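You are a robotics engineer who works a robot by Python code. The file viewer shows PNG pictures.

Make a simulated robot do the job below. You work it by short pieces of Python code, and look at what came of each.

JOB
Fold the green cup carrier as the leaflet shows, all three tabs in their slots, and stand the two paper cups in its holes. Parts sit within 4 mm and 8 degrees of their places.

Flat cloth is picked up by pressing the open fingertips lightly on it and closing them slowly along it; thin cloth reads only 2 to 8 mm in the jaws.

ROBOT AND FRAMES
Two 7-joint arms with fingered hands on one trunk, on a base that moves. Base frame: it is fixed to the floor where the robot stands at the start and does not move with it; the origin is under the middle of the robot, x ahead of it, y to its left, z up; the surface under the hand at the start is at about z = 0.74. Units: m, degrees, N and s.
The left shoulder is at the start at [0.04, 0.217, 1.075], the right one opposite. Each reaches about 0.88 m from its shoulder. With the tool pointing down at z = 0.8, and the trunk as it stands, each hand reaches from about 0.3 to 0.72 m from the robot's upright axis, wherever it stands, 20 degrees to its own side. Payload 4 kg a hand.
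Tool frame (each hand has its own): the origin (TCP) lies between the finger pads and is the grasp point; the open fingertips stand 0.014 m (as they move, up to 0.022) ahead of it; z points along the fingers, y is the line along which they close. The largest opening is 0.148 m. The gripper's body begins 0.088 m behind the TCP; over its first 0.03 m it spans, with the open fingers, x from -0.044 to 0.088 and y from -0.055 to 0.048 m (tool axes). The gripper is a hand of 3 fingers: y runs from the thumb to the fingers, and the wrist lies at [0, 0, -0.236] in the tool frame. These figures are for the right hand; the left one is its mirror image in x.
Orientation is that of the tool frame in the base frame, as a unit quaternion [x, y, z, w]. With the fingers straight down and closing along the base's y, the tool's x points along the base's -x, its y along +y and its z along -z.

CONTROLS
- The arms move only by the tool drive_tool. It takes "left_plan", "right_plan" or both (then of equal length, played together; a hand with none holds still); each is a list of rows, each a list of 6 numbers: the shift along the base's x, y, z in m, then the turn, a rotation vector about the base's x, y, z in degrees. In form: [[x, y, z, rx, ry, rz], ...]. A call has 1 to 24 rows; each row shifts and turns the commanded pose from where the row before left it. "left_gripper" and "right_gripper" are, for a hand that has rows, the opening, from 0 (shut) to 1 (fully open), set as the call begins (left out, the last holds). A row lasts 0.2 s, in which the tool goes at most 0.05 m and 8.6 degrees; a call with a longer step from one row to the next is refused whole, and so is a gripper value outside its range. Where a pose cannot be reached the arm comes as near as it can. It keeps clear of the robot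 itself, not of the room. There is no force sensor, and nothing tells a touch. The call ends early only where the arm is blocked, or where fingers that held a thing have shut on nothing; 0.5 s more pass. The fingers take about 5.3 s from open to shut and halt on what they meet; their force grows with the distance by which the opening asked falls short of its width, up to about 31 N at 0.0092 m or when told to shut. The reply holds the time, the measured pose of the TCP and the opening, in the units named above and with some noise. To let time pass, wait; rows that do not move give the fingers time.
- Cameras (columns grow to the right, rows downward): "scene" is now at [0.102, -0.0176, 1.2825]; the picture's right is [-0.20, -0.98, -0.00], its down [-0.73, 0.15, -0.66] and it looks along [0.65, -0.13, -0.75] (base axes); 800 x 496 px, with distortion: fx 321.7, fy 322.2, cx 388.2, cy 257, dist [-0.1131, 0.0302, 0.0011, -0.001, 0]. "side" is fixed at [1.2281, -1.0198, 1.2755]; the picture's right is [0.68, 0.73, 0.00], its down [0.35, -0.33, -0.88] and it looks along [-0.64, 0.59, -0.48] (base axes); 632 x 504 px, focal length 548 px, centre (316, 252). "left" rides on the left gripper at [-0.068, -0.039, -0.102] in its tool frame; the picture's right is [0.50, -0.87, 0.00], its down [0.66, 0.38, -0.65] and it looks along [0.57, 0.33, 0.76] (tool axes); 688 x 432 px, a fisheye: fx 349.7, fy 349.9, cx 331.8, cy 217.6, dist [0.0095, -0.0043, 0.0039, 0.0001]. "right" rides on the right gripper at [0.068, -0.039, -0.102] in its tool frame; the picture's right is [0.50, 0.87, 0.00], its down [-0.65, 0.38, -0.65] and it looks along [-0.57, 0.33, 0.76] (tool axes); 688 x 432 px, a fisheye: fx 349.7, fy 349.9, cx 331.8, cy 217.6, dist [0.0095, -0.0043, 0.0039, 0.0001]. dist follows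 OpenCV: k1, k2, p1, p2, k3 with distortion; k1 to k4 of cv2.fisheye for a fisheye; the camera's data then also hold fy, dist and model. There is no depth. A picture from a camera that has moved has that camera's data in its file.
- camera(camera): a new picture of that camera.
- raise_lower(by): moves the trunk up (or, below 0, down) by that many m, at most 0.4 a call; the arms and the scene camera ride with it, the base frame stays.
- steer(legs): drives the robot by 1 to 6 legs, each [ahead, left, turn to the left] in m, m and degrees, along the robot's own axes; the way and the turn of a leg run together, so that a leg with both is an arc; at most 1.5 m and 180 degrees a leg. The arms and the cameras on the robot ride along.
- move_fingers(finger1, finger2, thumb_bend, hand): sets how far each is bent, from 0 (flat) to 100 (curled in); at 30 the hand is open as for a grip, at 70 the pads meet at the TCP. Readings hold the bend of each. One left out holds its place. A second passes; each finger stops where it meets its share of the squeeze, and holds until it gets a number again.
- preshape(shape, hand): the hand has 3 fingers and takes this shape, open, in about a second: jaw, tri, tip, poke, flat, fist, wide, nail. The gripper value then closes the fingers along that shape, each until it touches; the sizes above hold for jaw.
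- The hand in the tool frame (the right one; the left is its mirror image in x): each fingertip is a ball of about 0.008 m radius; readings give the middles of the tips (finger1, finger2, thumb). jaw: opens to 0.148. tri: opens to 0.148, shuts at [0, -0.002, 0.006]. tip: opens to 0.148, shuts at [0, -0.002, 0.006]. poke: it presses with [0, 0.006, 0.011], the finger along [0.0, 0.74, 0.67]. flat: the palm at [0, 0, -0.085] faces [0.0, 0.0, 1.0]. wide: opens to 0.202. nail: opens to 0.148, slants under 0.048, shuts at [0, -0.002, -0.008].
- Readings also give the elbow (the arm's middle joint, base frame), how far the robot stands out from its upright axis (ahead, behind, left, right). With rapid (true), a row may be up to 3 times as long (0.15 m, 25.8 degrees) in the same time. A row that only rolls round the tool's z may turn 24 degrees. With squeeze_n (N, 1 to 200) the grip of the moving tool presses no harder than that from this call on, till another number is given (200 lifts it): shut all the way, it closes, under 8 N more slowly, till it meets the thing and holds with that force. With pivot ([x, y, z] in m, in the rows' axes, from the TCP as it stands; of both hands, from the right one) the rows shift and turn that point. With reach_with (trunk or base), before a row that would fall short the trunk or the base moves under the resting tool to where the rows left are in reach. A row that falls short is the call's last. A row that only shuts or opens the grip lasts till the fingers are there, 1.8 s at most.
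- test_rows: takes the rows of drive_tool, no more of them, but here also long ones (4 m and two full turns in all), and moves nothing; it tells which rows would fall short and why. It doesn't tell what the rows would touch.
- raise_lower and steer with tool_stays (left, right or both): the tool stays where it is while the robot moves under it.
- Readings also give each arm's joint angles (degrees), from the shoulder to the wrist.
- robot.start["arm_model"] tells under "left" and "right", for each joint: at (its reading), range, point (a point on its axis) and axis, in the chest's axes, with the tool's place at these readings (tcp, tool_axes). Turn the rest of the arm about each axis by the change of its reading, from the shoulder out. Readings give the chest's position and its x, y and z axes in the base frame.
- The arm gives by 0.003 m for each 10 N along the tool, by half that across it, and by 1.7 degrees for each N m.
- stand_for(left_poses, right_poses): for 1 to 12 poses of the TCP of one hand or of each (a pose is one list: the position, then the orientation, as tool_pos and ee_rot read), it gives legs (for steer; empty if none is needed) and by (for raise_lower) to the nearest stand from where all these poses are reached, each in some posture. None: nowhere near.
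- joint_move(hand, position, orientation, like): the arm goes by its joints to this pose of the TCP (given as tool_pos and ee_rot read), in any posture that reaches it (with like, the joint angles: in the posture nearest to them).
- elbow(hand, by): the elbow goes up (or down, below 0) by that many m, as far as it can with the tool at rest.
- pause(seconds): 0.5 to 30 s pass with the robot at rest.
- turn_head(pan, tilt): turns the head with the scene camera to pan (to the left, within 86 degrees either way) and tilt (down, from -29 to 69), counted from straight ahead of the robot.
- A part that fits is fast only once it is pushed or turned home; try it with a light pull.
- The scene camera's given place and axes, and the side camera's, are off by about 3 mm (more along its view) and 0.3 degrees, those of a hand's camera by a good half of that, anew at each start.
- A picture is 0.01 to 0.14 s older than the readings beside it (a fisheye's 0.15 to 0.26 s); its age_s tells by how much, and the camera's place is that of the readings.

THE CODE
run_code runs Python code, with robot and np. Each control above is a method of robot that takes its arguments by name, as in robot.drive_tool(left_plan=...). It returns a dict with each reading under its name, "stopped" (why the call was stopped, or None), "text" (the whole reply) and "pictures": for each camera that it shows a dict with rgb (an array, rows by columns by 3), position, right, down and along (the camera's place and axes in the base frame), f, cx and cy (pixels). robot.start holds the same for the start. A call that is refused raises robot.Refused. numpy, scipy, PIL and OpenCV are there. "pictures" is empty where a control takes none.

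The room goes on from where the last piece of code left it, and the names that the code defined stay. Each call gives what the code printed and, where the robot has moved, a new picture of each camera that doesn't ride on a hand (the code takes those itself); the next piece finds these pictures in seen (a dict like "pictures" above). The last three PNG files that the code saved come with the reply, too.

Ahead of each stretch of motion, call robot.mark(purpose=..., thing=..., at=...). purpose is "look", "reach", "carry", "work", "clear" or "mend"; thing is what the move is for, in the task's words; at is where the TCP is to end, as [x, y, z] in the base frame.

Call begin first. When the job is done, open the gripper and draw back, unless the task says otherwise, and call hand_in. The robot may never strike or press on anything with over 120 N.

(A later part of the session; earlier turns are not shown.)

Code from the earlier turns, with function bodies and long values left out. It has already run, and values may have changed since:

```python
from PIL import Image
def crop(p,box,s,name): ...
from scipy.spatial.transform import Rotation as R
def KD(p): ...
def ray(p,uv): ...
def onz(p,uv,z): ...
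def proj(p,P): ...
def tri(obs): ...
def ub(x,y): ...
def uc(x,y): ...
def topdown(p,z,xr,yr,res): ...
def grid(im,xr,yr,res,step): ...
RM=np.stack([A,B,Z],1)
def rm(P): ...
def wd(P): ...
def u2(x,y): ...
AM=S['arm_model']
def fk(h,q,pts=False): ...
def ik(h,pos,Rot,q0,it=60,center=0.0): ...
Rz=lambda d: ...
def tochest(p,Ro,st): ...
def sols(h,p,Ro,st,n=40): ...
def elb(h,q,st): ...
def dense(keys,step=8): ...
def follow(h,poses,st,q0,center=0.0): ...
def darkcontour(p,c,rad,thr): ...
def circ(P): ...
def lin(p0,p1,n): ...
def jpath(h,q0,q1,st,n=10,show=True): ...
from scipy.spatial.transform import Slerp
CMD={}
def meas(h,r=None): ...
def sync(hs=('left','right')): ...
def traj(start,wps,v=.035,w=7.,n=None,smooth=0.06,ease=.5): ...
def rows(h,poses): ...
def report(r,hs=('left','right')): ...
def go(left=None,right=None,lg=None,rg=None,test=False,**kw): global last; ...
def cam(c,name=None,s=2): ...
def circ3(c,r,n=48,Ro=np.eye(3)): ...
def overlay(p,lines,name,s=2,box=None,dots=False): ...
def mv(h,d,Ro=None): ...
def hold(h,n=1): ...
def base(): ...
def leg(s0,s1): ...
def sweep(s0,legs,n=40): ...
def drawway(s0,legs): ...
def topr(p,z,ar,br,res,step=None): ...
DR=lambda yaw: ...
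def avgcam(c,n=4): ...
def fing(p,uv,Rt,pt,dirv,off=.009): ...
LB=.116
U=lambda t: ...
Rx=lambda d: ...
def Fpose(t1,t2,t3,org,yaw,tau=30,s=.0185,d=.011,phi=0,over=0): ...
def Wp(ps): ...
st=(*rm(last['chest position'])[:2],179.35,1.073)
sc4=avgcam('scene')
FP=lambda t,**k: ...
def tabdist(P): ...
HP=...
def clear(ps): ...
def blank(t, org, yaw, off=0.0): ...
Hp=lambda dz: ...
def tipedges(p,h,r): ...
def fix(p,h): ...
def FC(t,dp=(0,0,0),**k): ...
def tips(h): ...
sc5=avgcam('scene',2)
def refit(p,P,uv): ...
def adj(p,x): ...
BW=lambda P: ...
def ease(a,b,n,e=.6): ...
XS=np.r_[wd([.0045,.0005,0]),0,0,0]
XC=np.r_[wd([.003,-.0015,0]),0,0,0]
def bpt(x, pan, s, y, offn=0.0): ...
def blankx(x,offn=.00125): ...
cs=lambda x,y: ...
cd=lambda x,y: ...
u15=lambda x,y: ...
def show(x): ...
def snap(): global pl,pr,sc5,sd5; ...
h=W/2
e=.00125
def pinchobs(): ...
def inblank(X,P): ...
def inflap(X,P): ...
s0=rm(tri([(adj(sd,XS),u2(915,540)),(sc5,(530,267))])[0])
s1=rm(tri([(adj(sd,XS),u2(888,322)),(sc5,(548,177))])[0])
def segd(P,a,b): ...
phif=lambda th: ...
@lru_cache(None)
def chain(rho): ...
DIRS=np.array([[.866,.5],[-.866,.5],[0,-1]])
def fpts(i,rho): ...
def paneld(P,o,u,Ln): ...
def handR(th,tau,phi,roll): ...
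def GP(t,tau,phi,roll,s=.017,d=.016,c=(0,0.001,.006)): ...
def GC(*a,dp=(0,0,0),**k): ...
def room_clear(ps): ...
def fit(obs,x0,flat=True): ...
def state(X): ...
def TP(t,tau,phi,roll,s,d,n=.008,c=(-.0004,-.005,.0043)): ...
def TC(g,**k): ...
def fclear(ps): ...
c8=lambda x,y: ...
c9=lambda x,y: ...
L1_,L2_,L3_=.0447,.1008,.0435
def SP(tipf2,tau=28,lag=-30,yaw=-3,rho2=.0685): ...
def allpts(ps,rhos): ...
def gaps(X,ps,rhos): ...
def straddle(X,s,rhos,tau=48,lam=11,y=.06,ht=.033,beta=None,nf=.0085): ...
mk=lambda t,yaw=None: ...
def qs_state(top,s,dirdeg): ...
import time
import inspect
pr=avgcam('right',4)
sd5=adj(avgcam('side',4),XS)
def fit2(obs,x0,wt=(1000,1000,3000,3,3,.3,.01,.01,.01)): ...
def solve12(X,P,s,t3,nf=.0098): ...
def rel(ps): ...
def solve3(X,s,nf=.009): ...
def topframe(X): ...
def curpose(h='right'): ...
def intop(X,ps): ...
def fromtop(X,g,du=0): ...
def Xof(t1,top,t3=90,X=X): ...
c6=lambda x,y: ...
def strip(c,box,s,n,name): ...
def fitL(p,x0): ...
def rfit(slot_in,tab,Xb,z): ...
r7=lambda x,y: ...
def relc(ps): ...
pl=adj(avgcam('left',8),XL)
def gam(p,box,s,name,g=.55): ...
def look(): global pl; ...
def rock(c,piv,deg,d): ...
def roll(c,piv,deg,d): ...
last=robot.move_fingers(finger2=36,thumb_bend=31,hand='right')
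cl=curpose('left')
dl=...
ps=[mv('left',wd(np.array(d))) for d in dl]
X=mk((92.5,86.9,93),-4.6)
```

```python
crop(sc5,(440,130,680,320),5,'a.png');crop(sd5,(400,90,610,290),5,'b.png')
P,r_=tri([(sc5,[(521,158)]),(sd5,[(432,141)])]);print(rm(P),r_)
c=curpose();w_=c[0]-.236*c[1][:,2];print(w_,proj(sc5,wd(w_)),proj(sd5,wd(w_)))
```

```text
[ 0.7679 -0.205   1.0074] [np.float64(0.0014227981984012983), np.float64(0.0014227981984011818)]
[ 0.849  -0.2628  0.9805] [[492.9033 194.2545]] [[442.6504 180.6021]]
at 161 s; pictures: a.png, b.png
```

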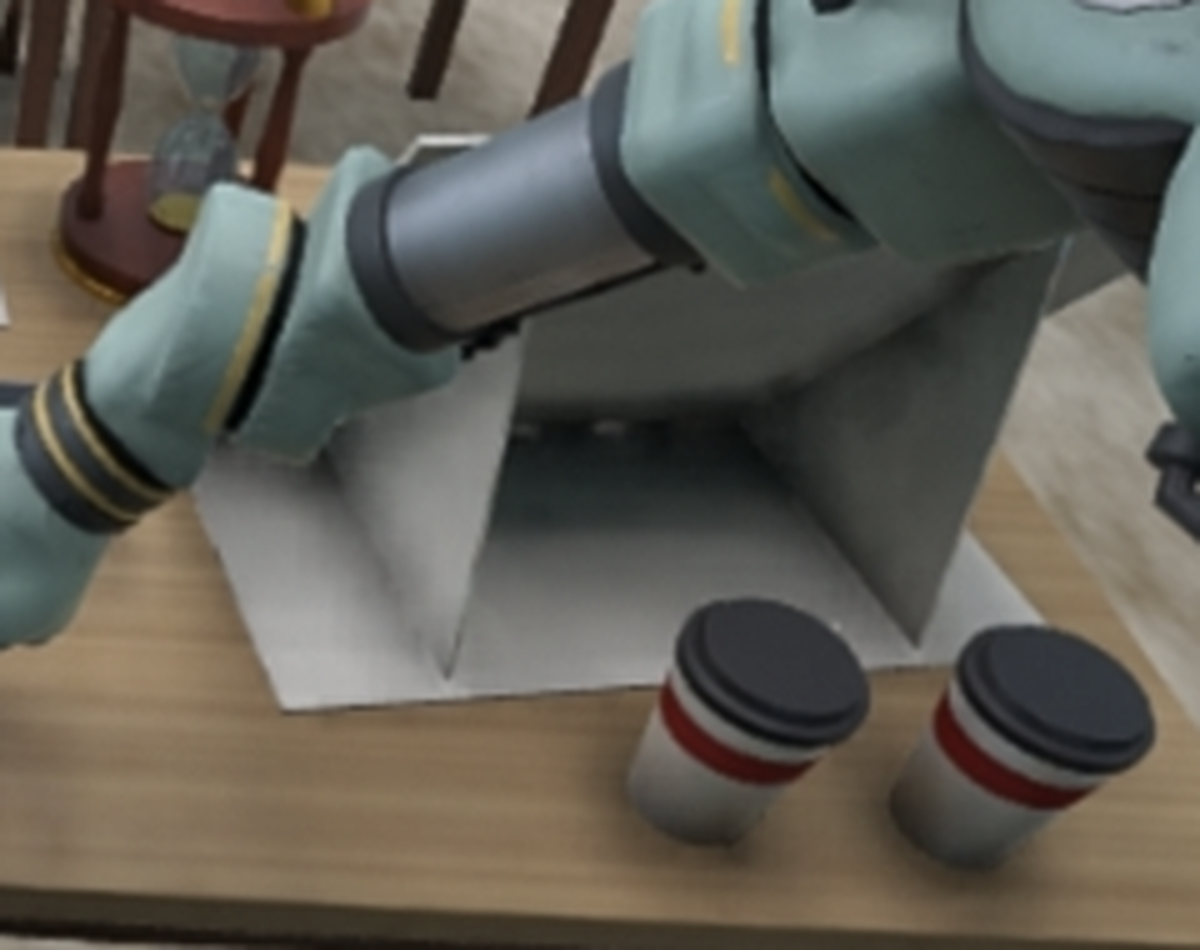

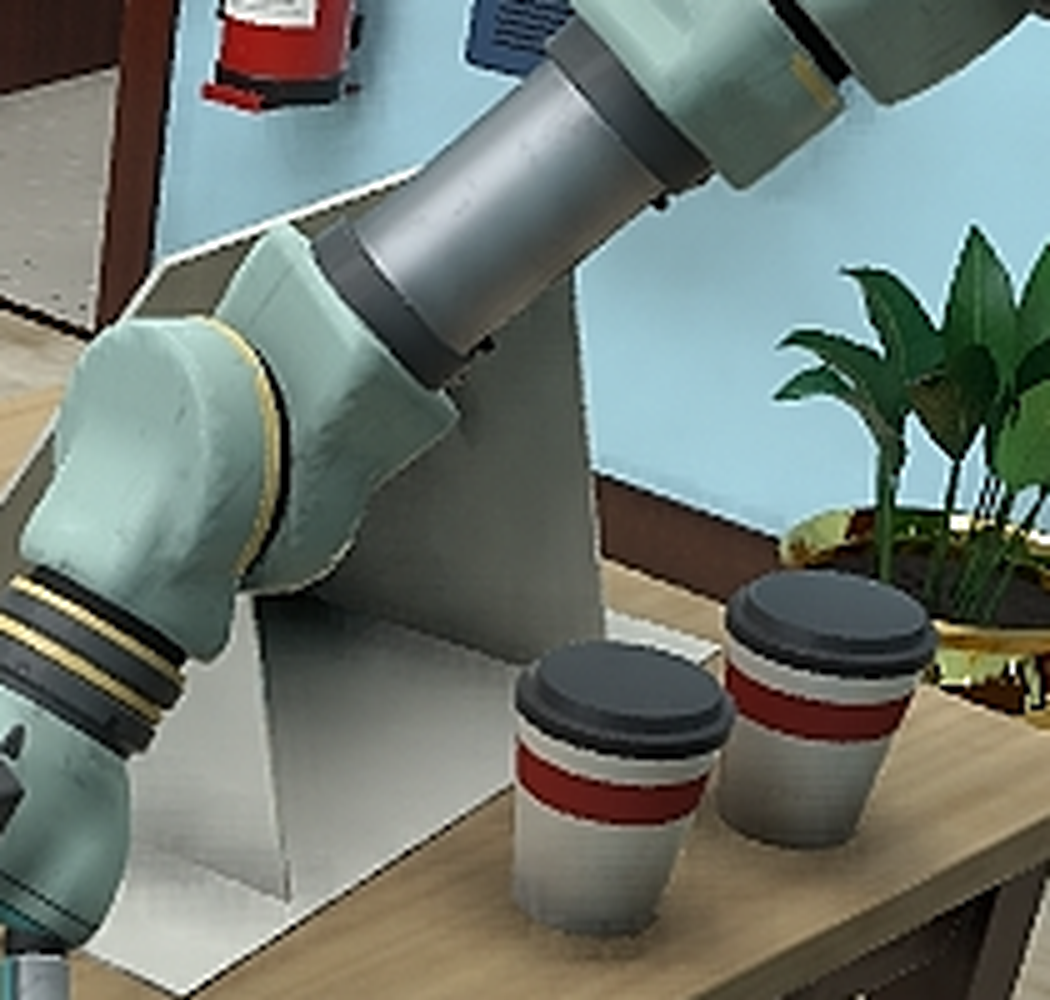

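```python
c=curpose();thb=tips('right')[2]
push=[rock(c,thb,-10*u,np.array([-.032,.001,-.006])*u) for u in (.1,.3,.55,.78,.94,1)]
def slerpR(A,B,t):return Slerp([0,1],R.from_matrix([A,B]))([t]).as_matrix()[0]
Rd=RM.T@DR(-2);R0=push[-1][1];print(push[-1][0])
wp=[(push[-1][0]+[.012,.004,.025],R0),(np.array([.845,-.37,.88]),slerpR(R0,Rd,.15)),(np.array([.885,-.23,.915]),slerpR(R0,Rd,.55)),(np.array([.87,-.08,.905]),slerpR(R0,Rd,.92)),(np.array([.845,-.014,.875]),Rd)]
toCup=traj(push[-1],wp,v=.035,w=7);print(len(toCup))
E0=np.array([.768,-.205,1.007]);E1=np.array([.70,.21,1.007]);E2=np.array([.62,-.225,.74])
for p in push[1::2]+toCup:
    pts=[(p[0]-k*p[1][:,2],r_) for k,r_ in ((.236,.06),(.16,.045),(.1,.055))]+[(p[0]+p[1]@[.075,-.043,-.11],.02)]
    tp=np.c_[DIRS*.07,[.006]*3]
    print(p[0],[round(1000*(min(segd(q,E0,E1),segd(q,s0,s1),segd(q,E0,E2))-r_)) for q,r_ in pts],(p[0]+tp@p[1].T)[:,2].round(3))
print(len(push+toCup))
go(right=[Wp(p) for p in push[1::2]+toCup],test=True)
```

```text
[ 0.815  -0.4076  0.8031]
19
[ 0.835  -0.4082  0.7974] [43, 104, 132, 223] [0.834 0.761 0.784]
[ 0.8211 -0.4078  0.8014] [44, 101, 126, 222] [0.839 0.768 0.782]
[ 0.815  -0.4076  0.8031] [45, 100, 124, 221] [0.842 0.772 0.781]
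[ 0.8206 -0.4033  0.8162] [46, 96, 121, 218] [0.855 0.785 0.794]
[ 0.8273 -0.3969  0.8321] [48, 91, 115, 212] [0.871 0.802 0.81 ]
[ 0.8344 -0.3873  0.8497] [50, 82, 106, 206] [0.887 0.821 0.827]
[ 0.8415 -0.3735  0.8667] [55, 74, 95, 198] [0.902 0.841 0.843]
[ 0.8485 -0.3552  0.88  ] [62, 67, 82, 189] [0.912 0.857 0.856]
[ 0.8556 -0.3327  0.8888] [69, 62, 69, 180] [0.918 0.868 0.864]
[ 0.8628 -0.3078  0.8955] [78, 60, 59, 174] [0.922 0.877 0.871]
[ 0.8701 -0.2818  0.902 ] [89, 63, 53, 171] [0.925 0.886 0.878]
[ 0.877  -0.255   0.9081] [101, 71, 52, 172] [0.927 0.895 0.885]
[ 0.8812 -0.2269  0.9119] [109, 78, 54, 175] [0.928 0.901 0.89 ]
[ 0.8812 -0.1974  0.9123] [113, 82, 57, 178] [0.924 0.903 0.893]
[ 0.8787 -0.1675  0.9108] [114, 83, 59, 180] [0.919 0.903 0.893]
[ 0.8758 -0.1385  0.9088] [115, 84, 60, 182] [0.913 0.902 0.894]
[ 0.8726 -0.111   0.9064] [116, 84, 61, 182] [0.908 0.9   0.894]
[ 0.8683 -0.0857  0.9022] [114, 83, 62, 181] [0.9   0.896 0.892]
[ 0.8624 -0.0632  0.8957] [109, 79, 61, 179] [0.892 0.89  0.887]
[ 0.856  -0.0437  0.8881] [102, 74, 59, 176] [0.884 0.882 0.88 ]
[ 0.8499 -0.0272  0.8809] [95, 69, 57, 172] [0.876 0.875 0.874]
[ 0.845 -0.014  0.875] [89, 65, 57, 170] [0.869 0.869 0.869]
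25
every row is in reach
right fingertips at the last pose, as now bent (base frame): [[0.848, -0.139, 0.869], [0.769, -0.152, 0.869], [0.85, -0.044, 0.87]]
at 161 s; pictures: scene, side
```

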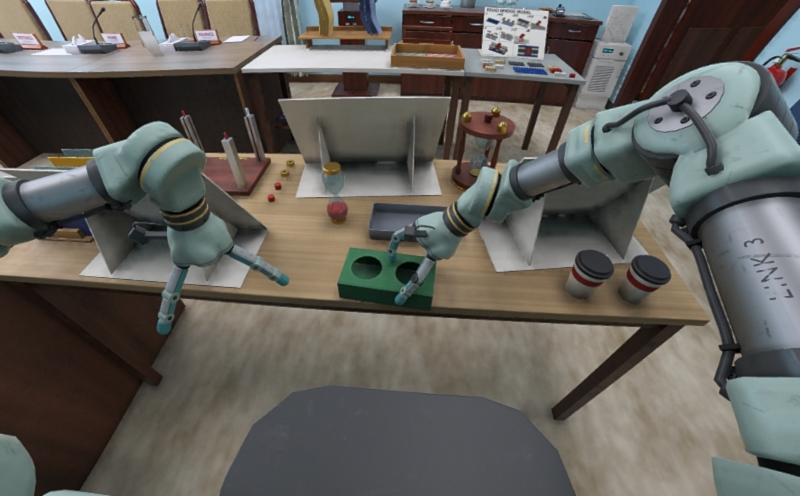

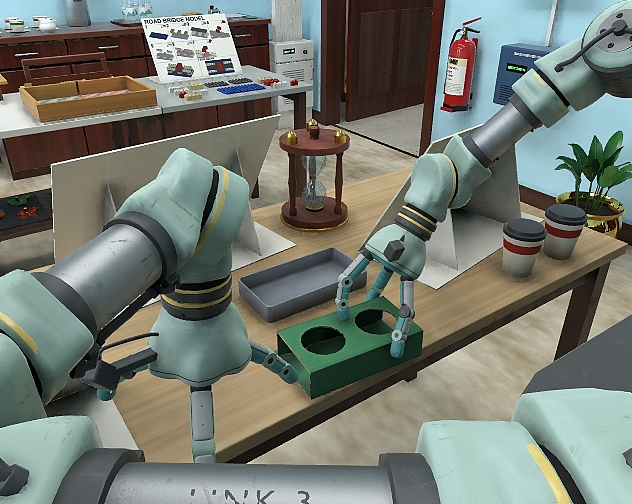

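```python
ps=[relc(p) for p in push]
robot.mark(purpose='mend',thing='green cup carrier (slide it back from the table edge)',at=ps[-1][0].tolist())
go(right=ps);print(tips('right'))
time.sleep(.3);snap()
X=np.r_[.888,-.44,.7415,0,0,-1,92.5,86.9,93];show(X)
for u,v in (((772,680),(625,712)),((1056,707),(830,634))):
    P,r_=tri([(sc5,[(440+u[0]/5-.4,130+u[1]/5-.4)]),(sd5,[(400+v[0]/5-.4,90+v[1]/5-.4)])]);print(rm(P),r_)
```

```text
t 162.5 stopped: None
right room [ 0.8154 -0.4082  0.8037] err mm [ 0.7 -1.3 -0.3] deg [ 0.  -0.   0.1] w 0.0809 [65.0, 36.0, 32.0] q [110.7, 10.1, -146.3, 85.7, 3.1, 20.7, 158.4]
[[ 0.809  -0.424   0.8099]
 [ 0.7676 -0.3649  0.7727]
 [ 0.8956 -0.4053  0.7789]]
[ 0.8416 -0.0136  0.8202] [np.float64(0.0011398210687450418), np.float64(0.0011398210687451108)]
[0.8451 0.1106 0.819 ] [np.float64(0.0021295751759530766), np.float64(0.0021295751759532397)]
at 163 s; pictures: scene, side, a.png, b.png, c.png
```

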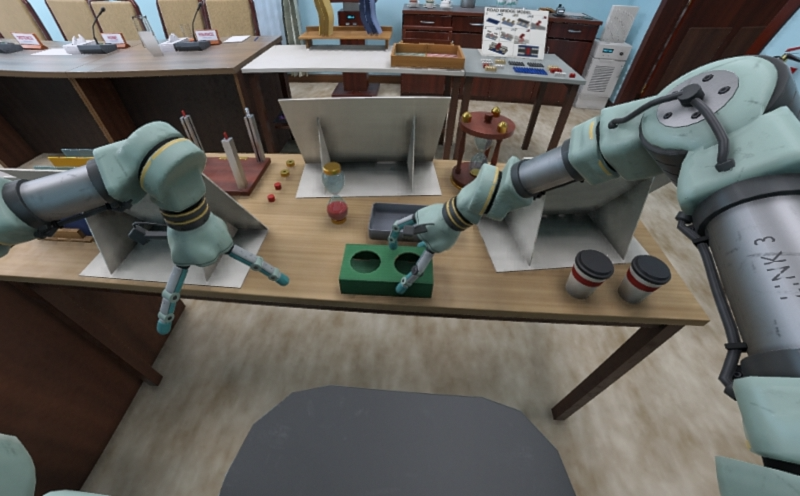

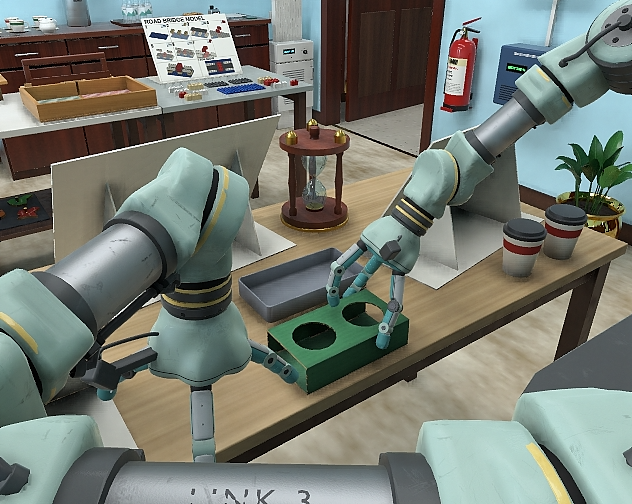

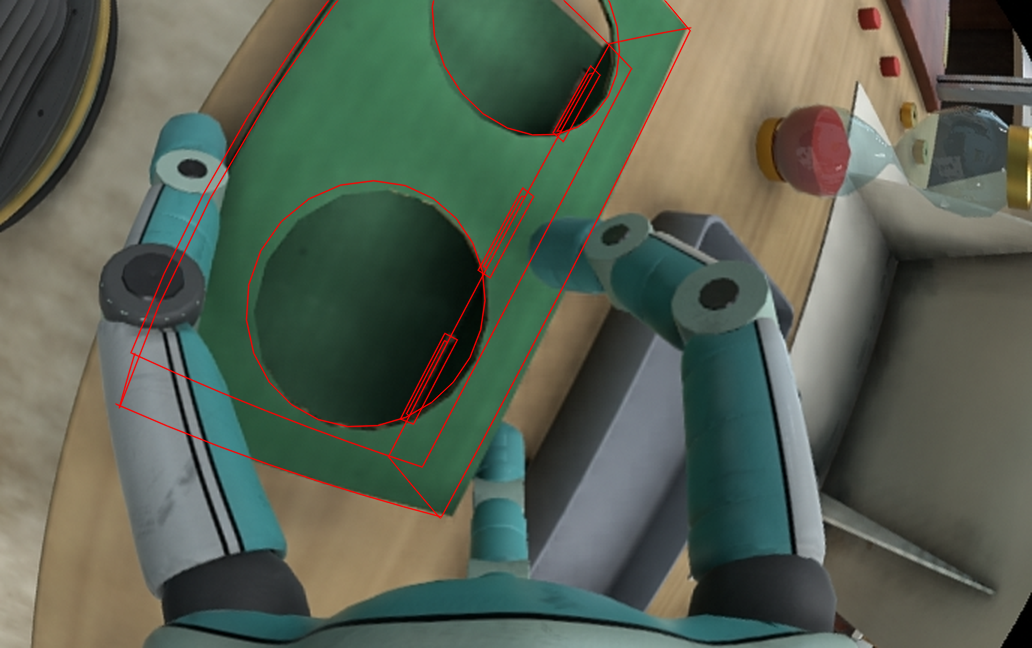

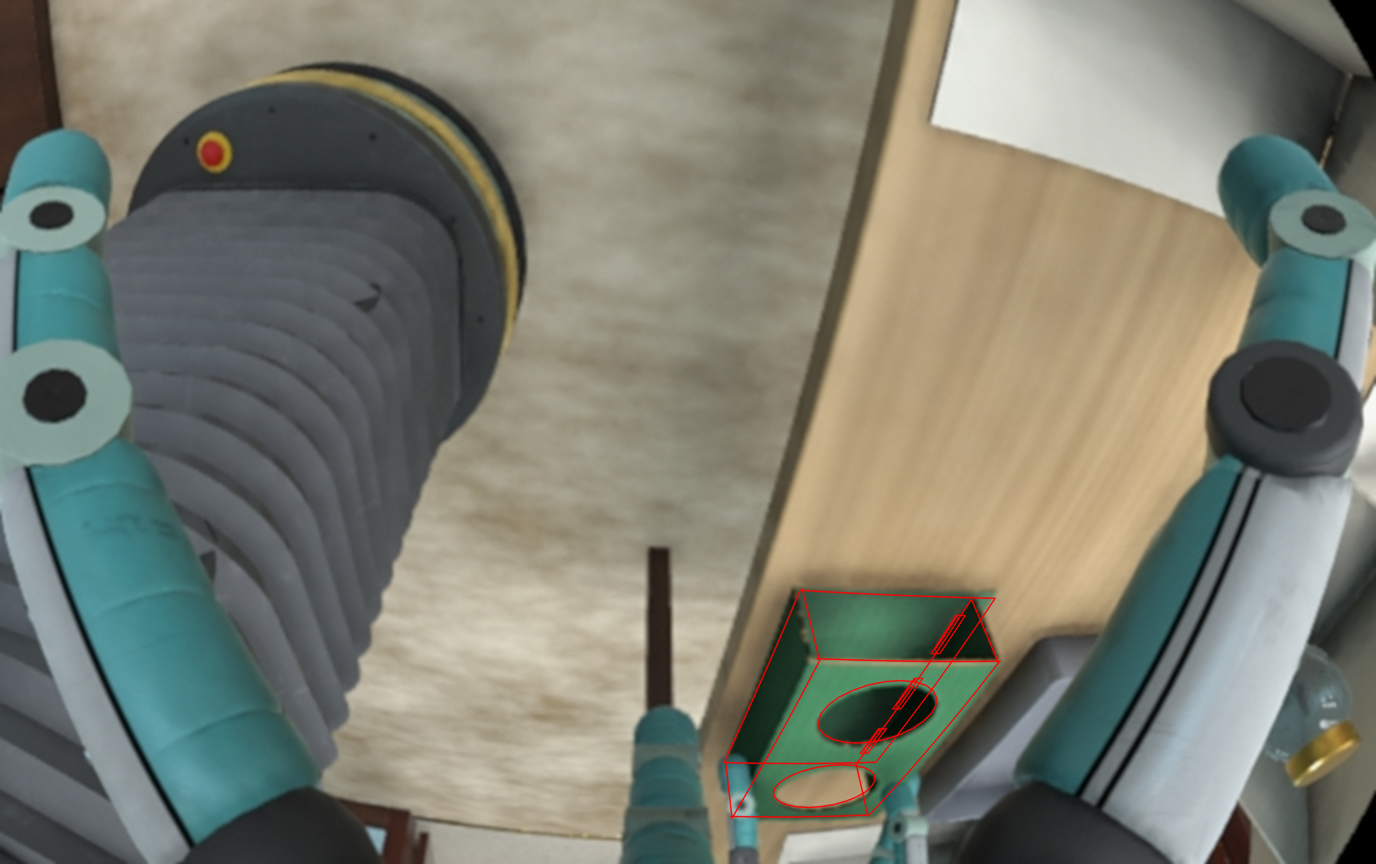

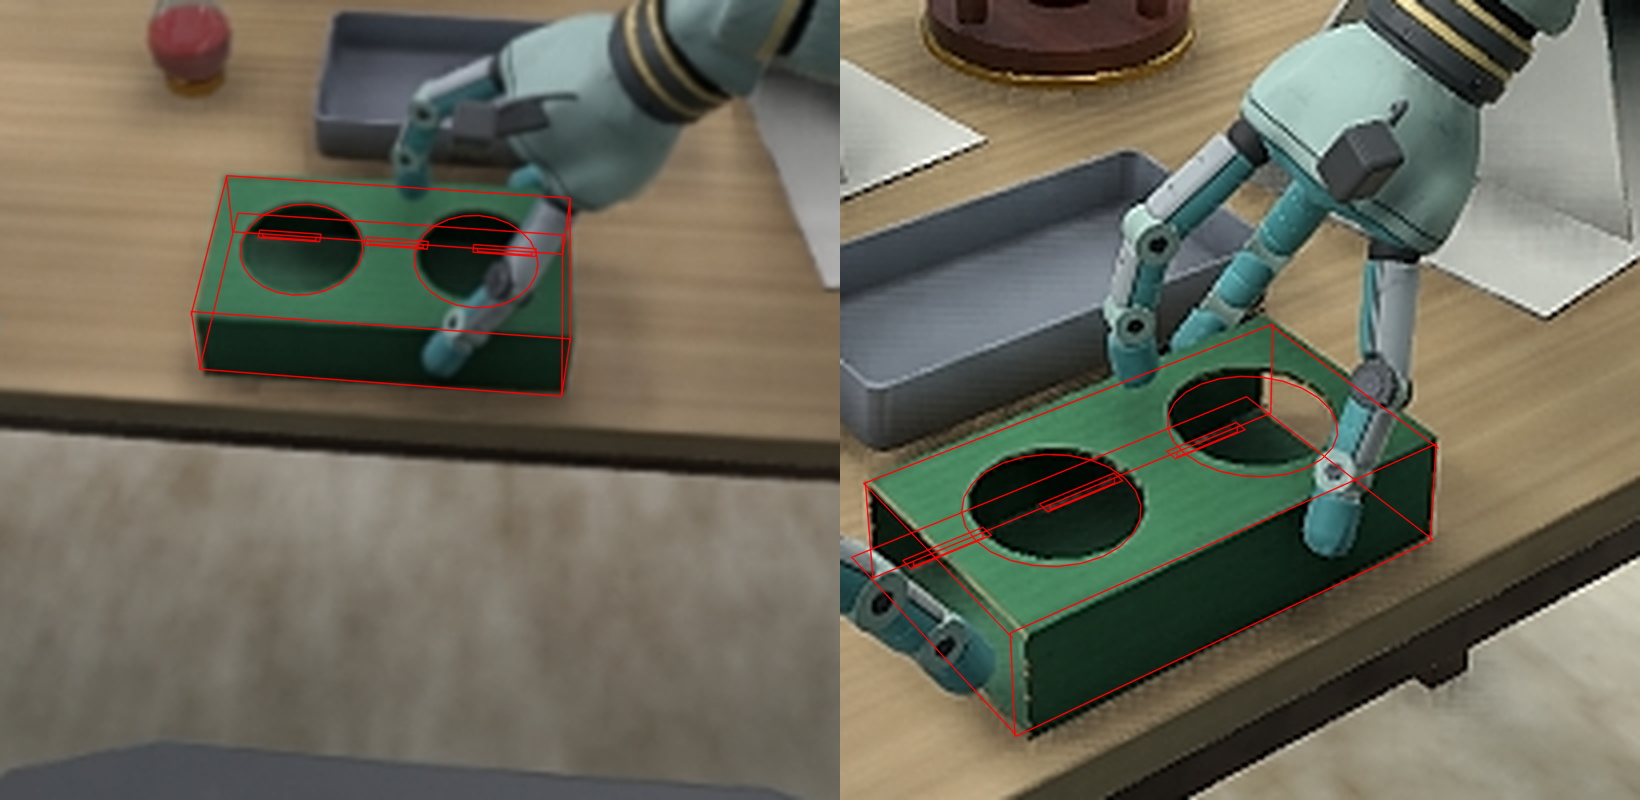

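```python
c0=(rm(CMD['right'][0]),RM.T@CMD['right'][1])
wp[-1]=(np.array([.844,-.014,.868]),Rd)
toCup=traj(c0,wp,v=.035,w=7)
robot.mark(purpose='reach',thing='first paper cup',at=wd(np.array([.844,-.014,.816])).tolist())
go(right=[Wp(p) for p in toCup],rg=.72);print(last['right_shape'],last['right_fingertips'],last['chest position'])
time.sleep(.3);snap()
cup=lambda a,b,z0=.74:[wd(circ3([a,b,z0+.095],.0335)),wd(circ3([a,b,z0+.085],.039)),wd(circ3([a,b,z0],.026))]
overlay(pr,cup(.844,-.014),'a.png',2)
overlay(sc5,[],'c.png',4,(290,200,500,400));a=Image.open('c.png').copy()
overlay(sd5,[],'c.png',4,(240,230,440,430));Image.fromarray(np.hstack([np.array(a),np.array(Image.open('c.png'))])).save('c.png')
crop(pl,(340,270,520,432),6,'b.png')
```

```text
t 166.9 stopped: None
right room [ 0.8419 -0.0141  0.8727] err mm [-2.1 -0.1  4.7] deg [-0.   0.6  0.3] w 0.1025 [46.0, 37.0, 42.0] q [114.0, 46.2, -126.1, 78.9, -96.7, 89.8, 89.7]
jaw [[0.0454, 0.026, 0.0068], [-0.0594, 0.0369, 0.0056], [-0.0003, -0.063, 0.006]] [1.3279, -0.5767, 1.0724]
at 167 s; pictures: scene, side, a.png, c.png, b.png
```

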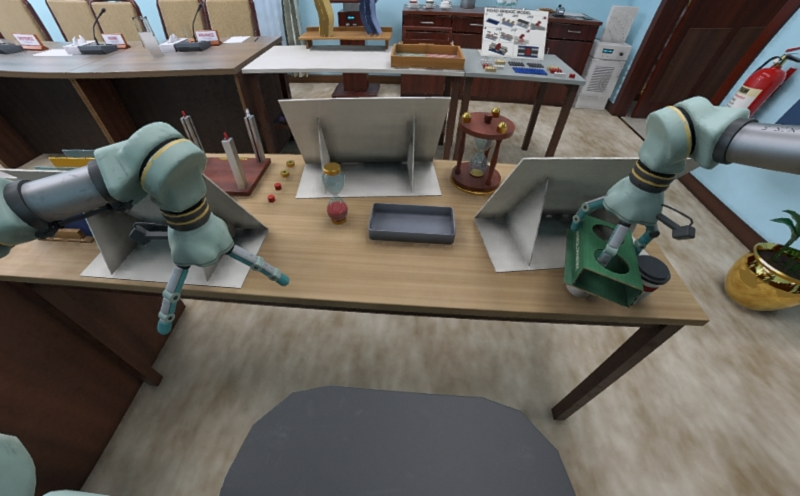

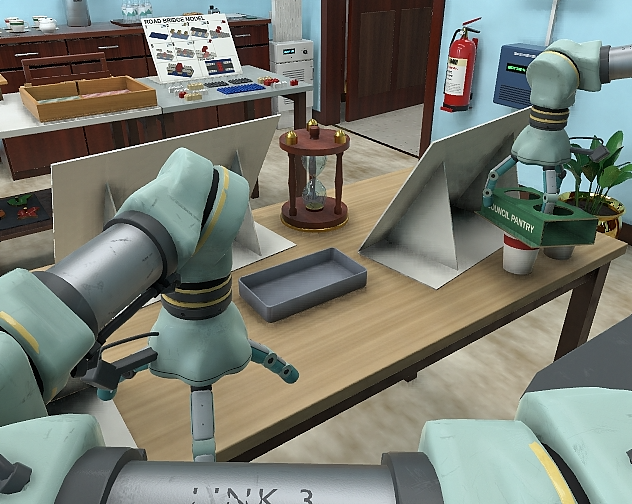

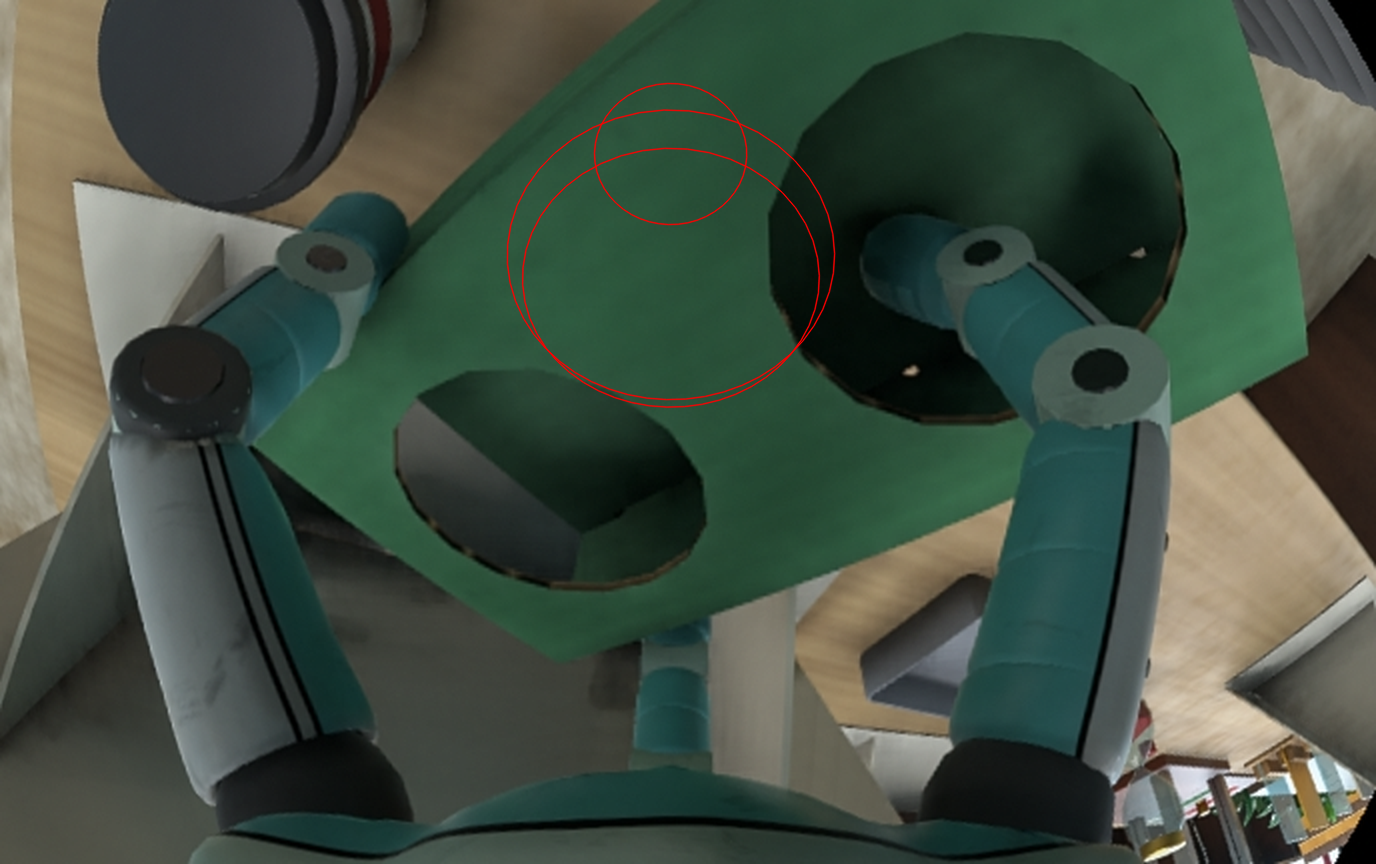

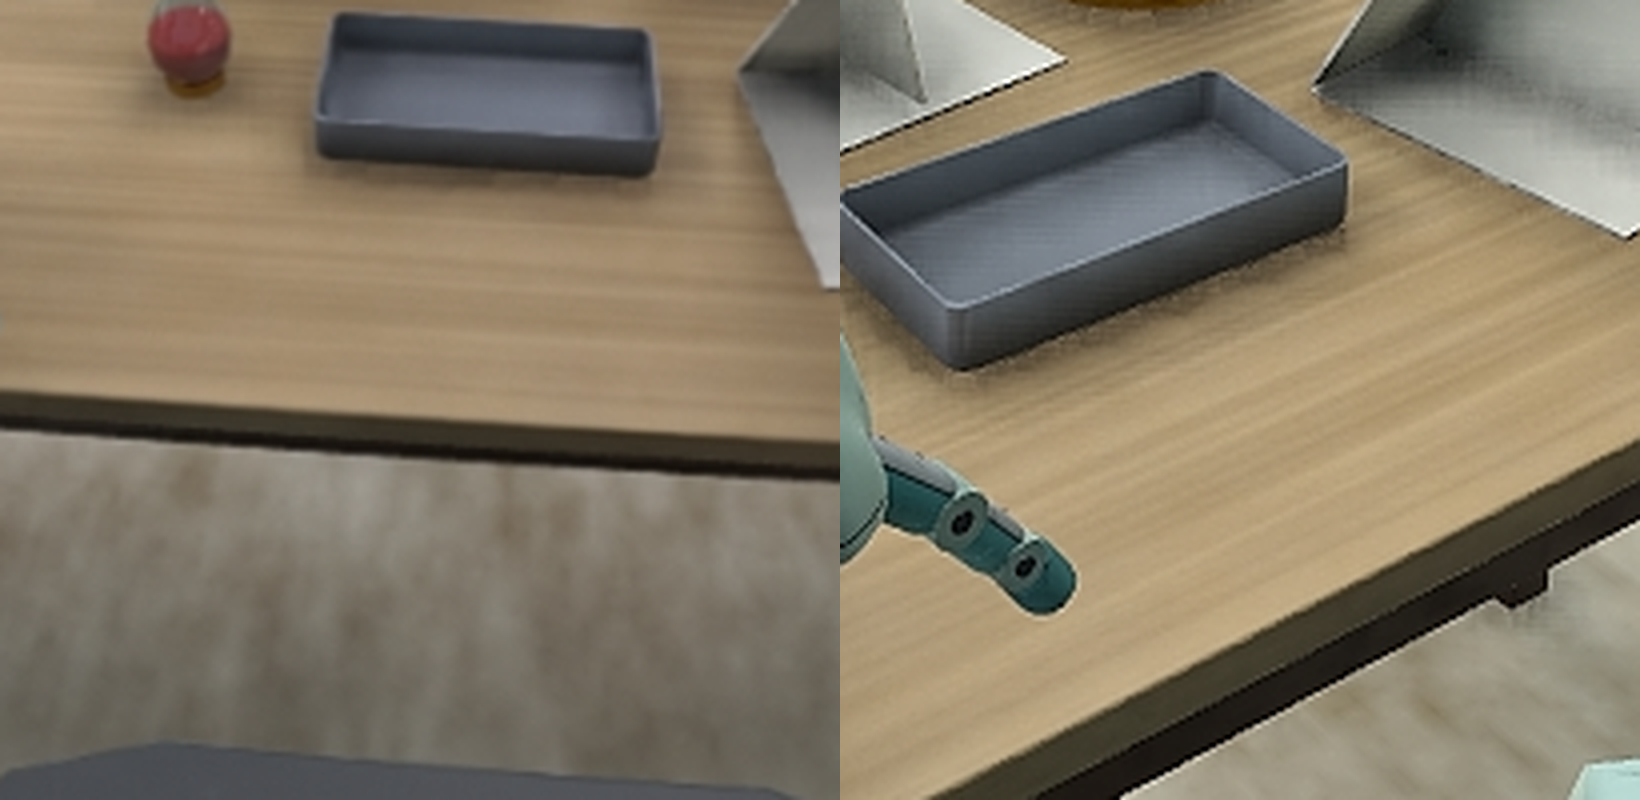

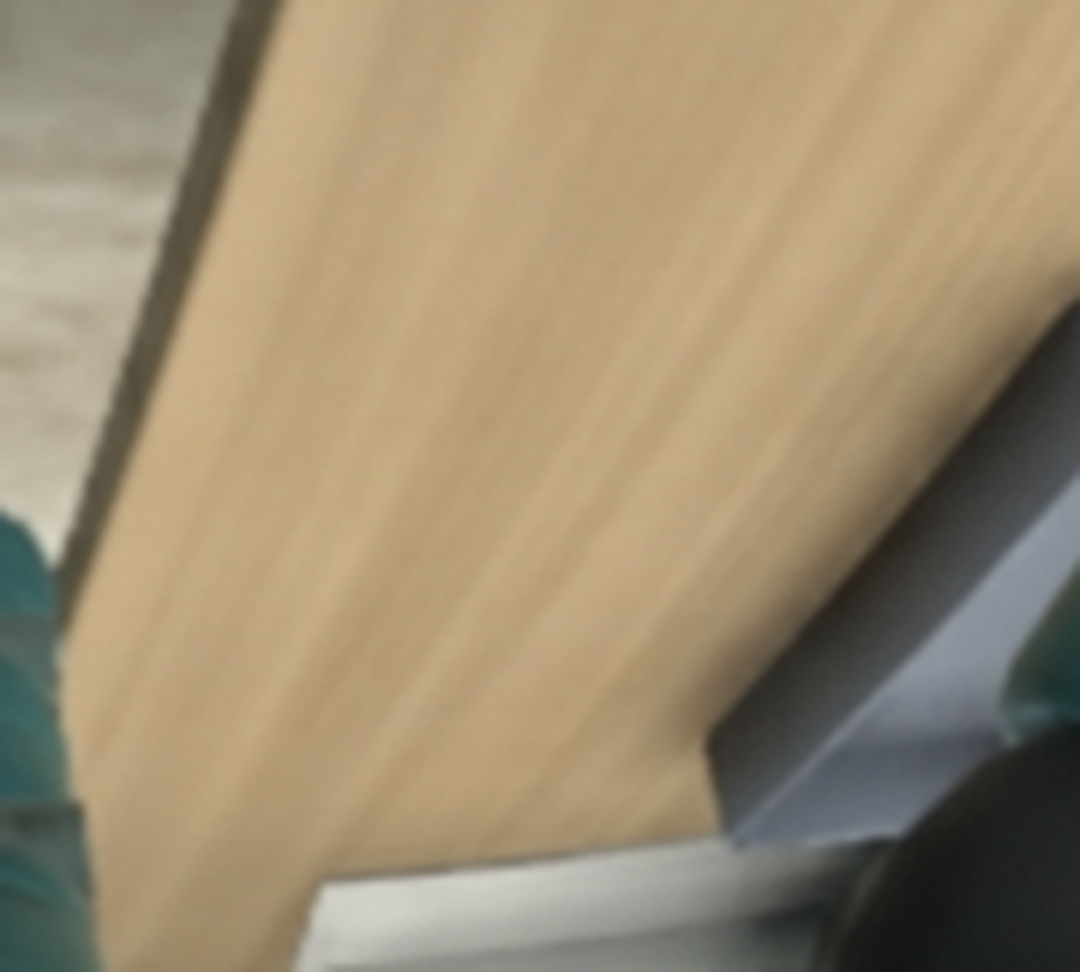

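```python
sd5=adj(avgcam('side',6),XS);sc5=adj(avgcam('scene',6),XC);pr=avgcam('right',4)
crop(sd5,(465,150,615,290),8,'a.png');crop(sc5,(545,190,695,320),8,'b.png');gam(pr,(0,0,688,432),2,'c.png',.7)
```

```text
at 167 s; pictures: a.png, b.png, c.png
```

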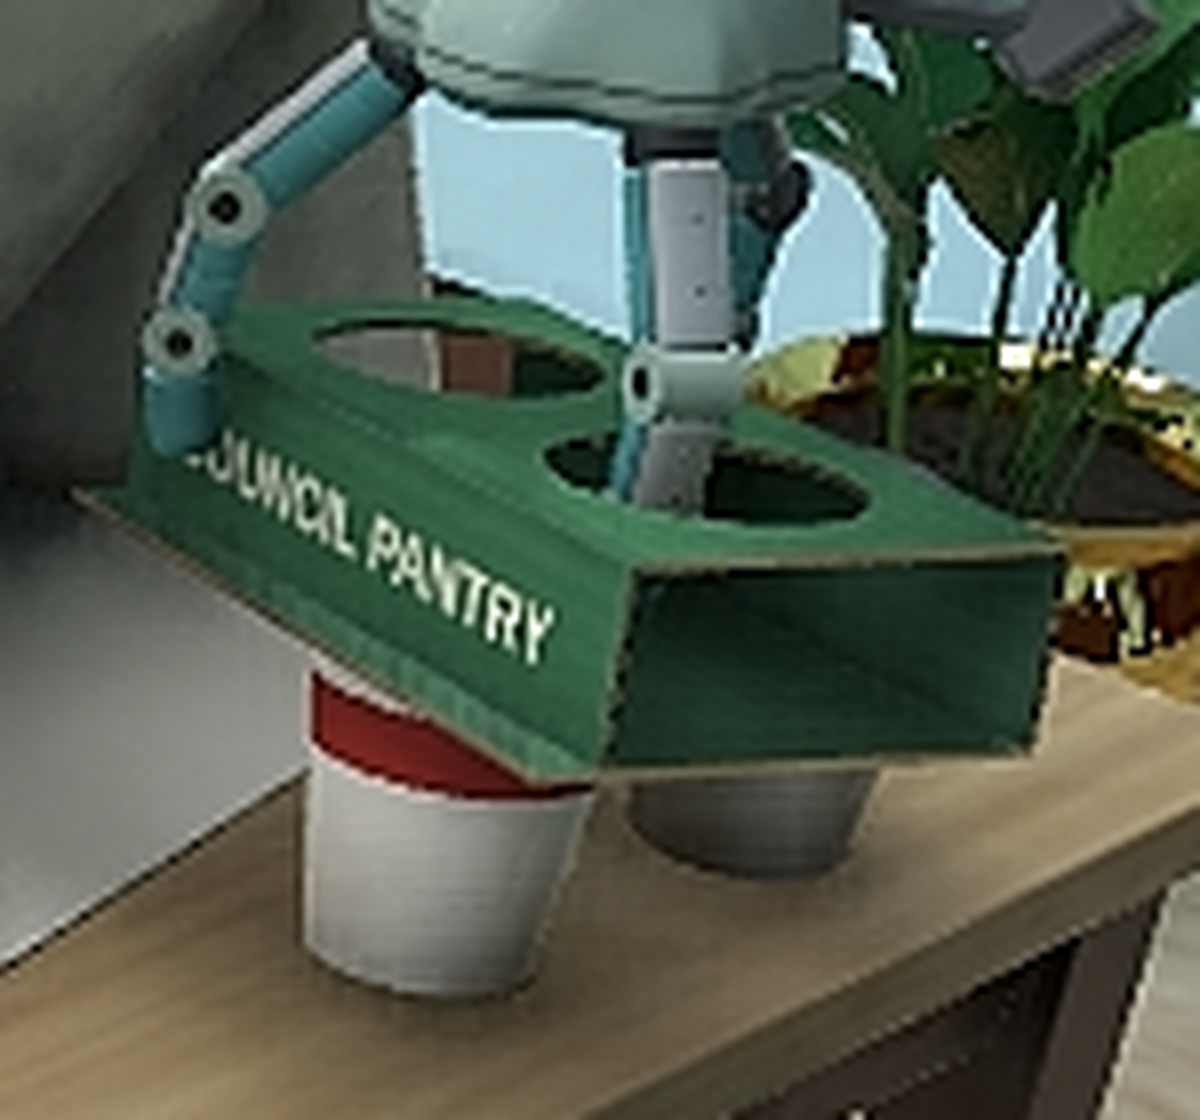

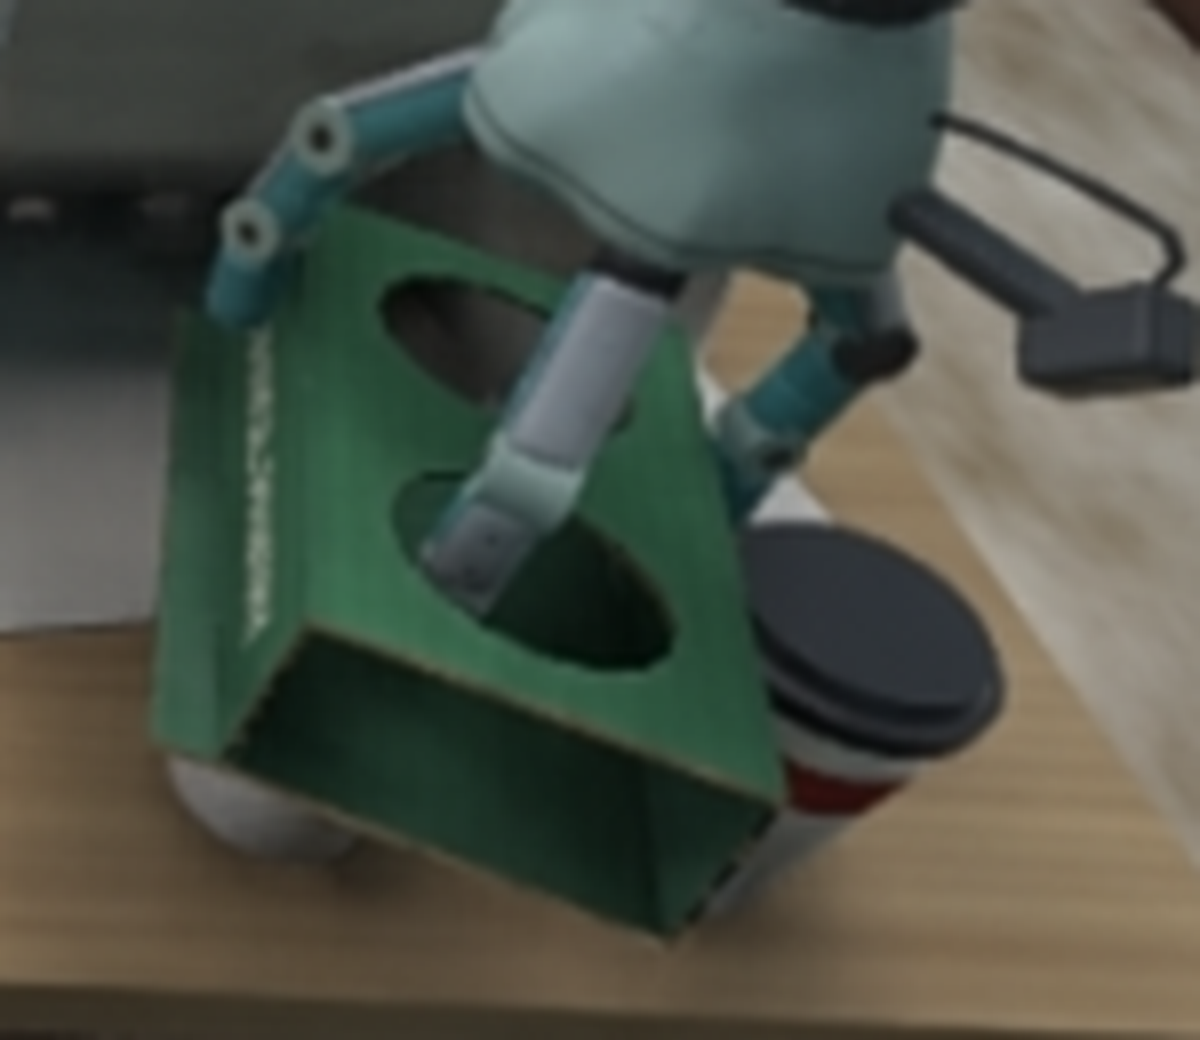

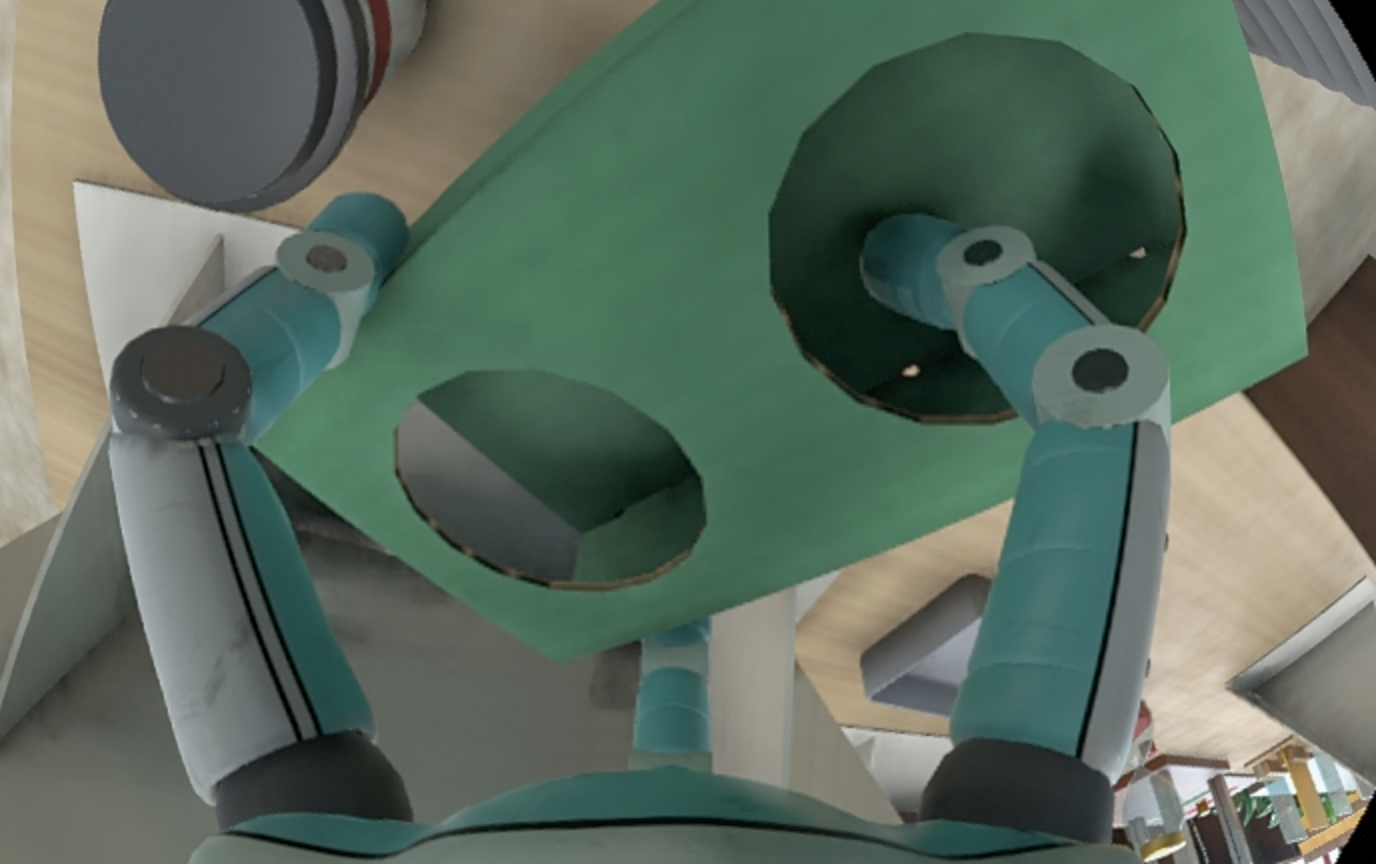

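```python
A8=lambda x,y:(465+(x+.5)/8-.5,150+(y+.5)/8-.5);B8=lambda x,y:(545+(x+.5)/8-.5,190+(y+.5)/8-.5)
obs=[(sd5,(3,0,-h,0),A8(632,570)),(sd5,(3,L3_,-h,0),A8(600,772)),(sd5,(0,-LB,-h,0),A8(530,778)),(sd5,(2,0,-h,0),A8(1063,548)),(sd5,(1,0,-h,0),A8(1033,756)),(sd5,(0,-LB,h,0),A8(72,492)),(sd5,(2,0,h,-e),A8(525,297)),
(sc5,(3,0,-h,0),B8(306,622)),(sc5,(3,L3_,-h,0),B8(220,760)),(sc5,(0,-LB,-h,0),B8(155,742)),(sc5,(2,0,-h,0),B8(785,803)),(sc5,(1,0,-h,0),B8(672,942)),(sc5,(0,-LB,h,0),B8(180,310)),
(pr,(3,0,-h,-e),u2(1308,352)),(pr,(3,0,h,-e),u2(558,662)),(pr,(3,L3_,h,e),u2(582,533))]
Xh=fit2(obs,np.r_[.86,.04,.84,10,0,75,92,87,93],wt=(1,1,1,.001,.001,.001,.3,.3,.3))
print('tab',inblank(Xh,bpt(Xh,3,L3_+.0025,0)))
print([inblank(Xh,P).round(4) for P in tips('right')])
print(np.array([bpt(Xh,0,x,y,-e) for x in (0,-LB) for y in(-h,h)]))
print('lid in blank',np.array([inblank(Xh,P) for P in circ3([.843,-.014,.835],.033)])[:,2].max())
overlay(sd5,blankx(Xh)+cup(.843,-.014)+cup(.846,.110),'a.png',8,(465,150,615,290));overlay(sc5,blankx(Xh)+cup(.843,-.014)+cup(.846,.110),'b.png',8,(545,190,695,320));overlay(pr,blankx(Xh)+cup(.846,.110),'c.png',2)
```

```text
fit [ 0.8778  0.0264  0.8376 -6.8362  3.9812 67.7869 93.4174 87.944  91.6299] res mm [ 0.2  1.8  0.3  2.3  1.7  0.4  1.7  0.6 -0.2 -0.2  0.5  1.6  0.   1.8 -0.1 -0.5 -0.5  1.4  0.2 -1.5  0.2 -1.8 -0.3 -0.4 -0.4 -0.4  0.2  4.  -0.8
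  1.3 -1.5  1.8]
tab [-0.101   0.     -0.0037]
[array([-0.0613, -0.0362,  0.0195]), array([-0.1083,  0.0575,  0.0297]), array([0.0058, 0.0365, 0.0341])]
[[ 0.966  -0.0089  0.8477]
 [ 0.7898  0.0614  0.825 ]
 [ 0.9222 -0.116   0.8558]
 [ 0.7461 -0.0458  0.8331]]
lid in blank 0.0004762433287084515
at 167 s; pictures: a.png, b.png, c.png
```

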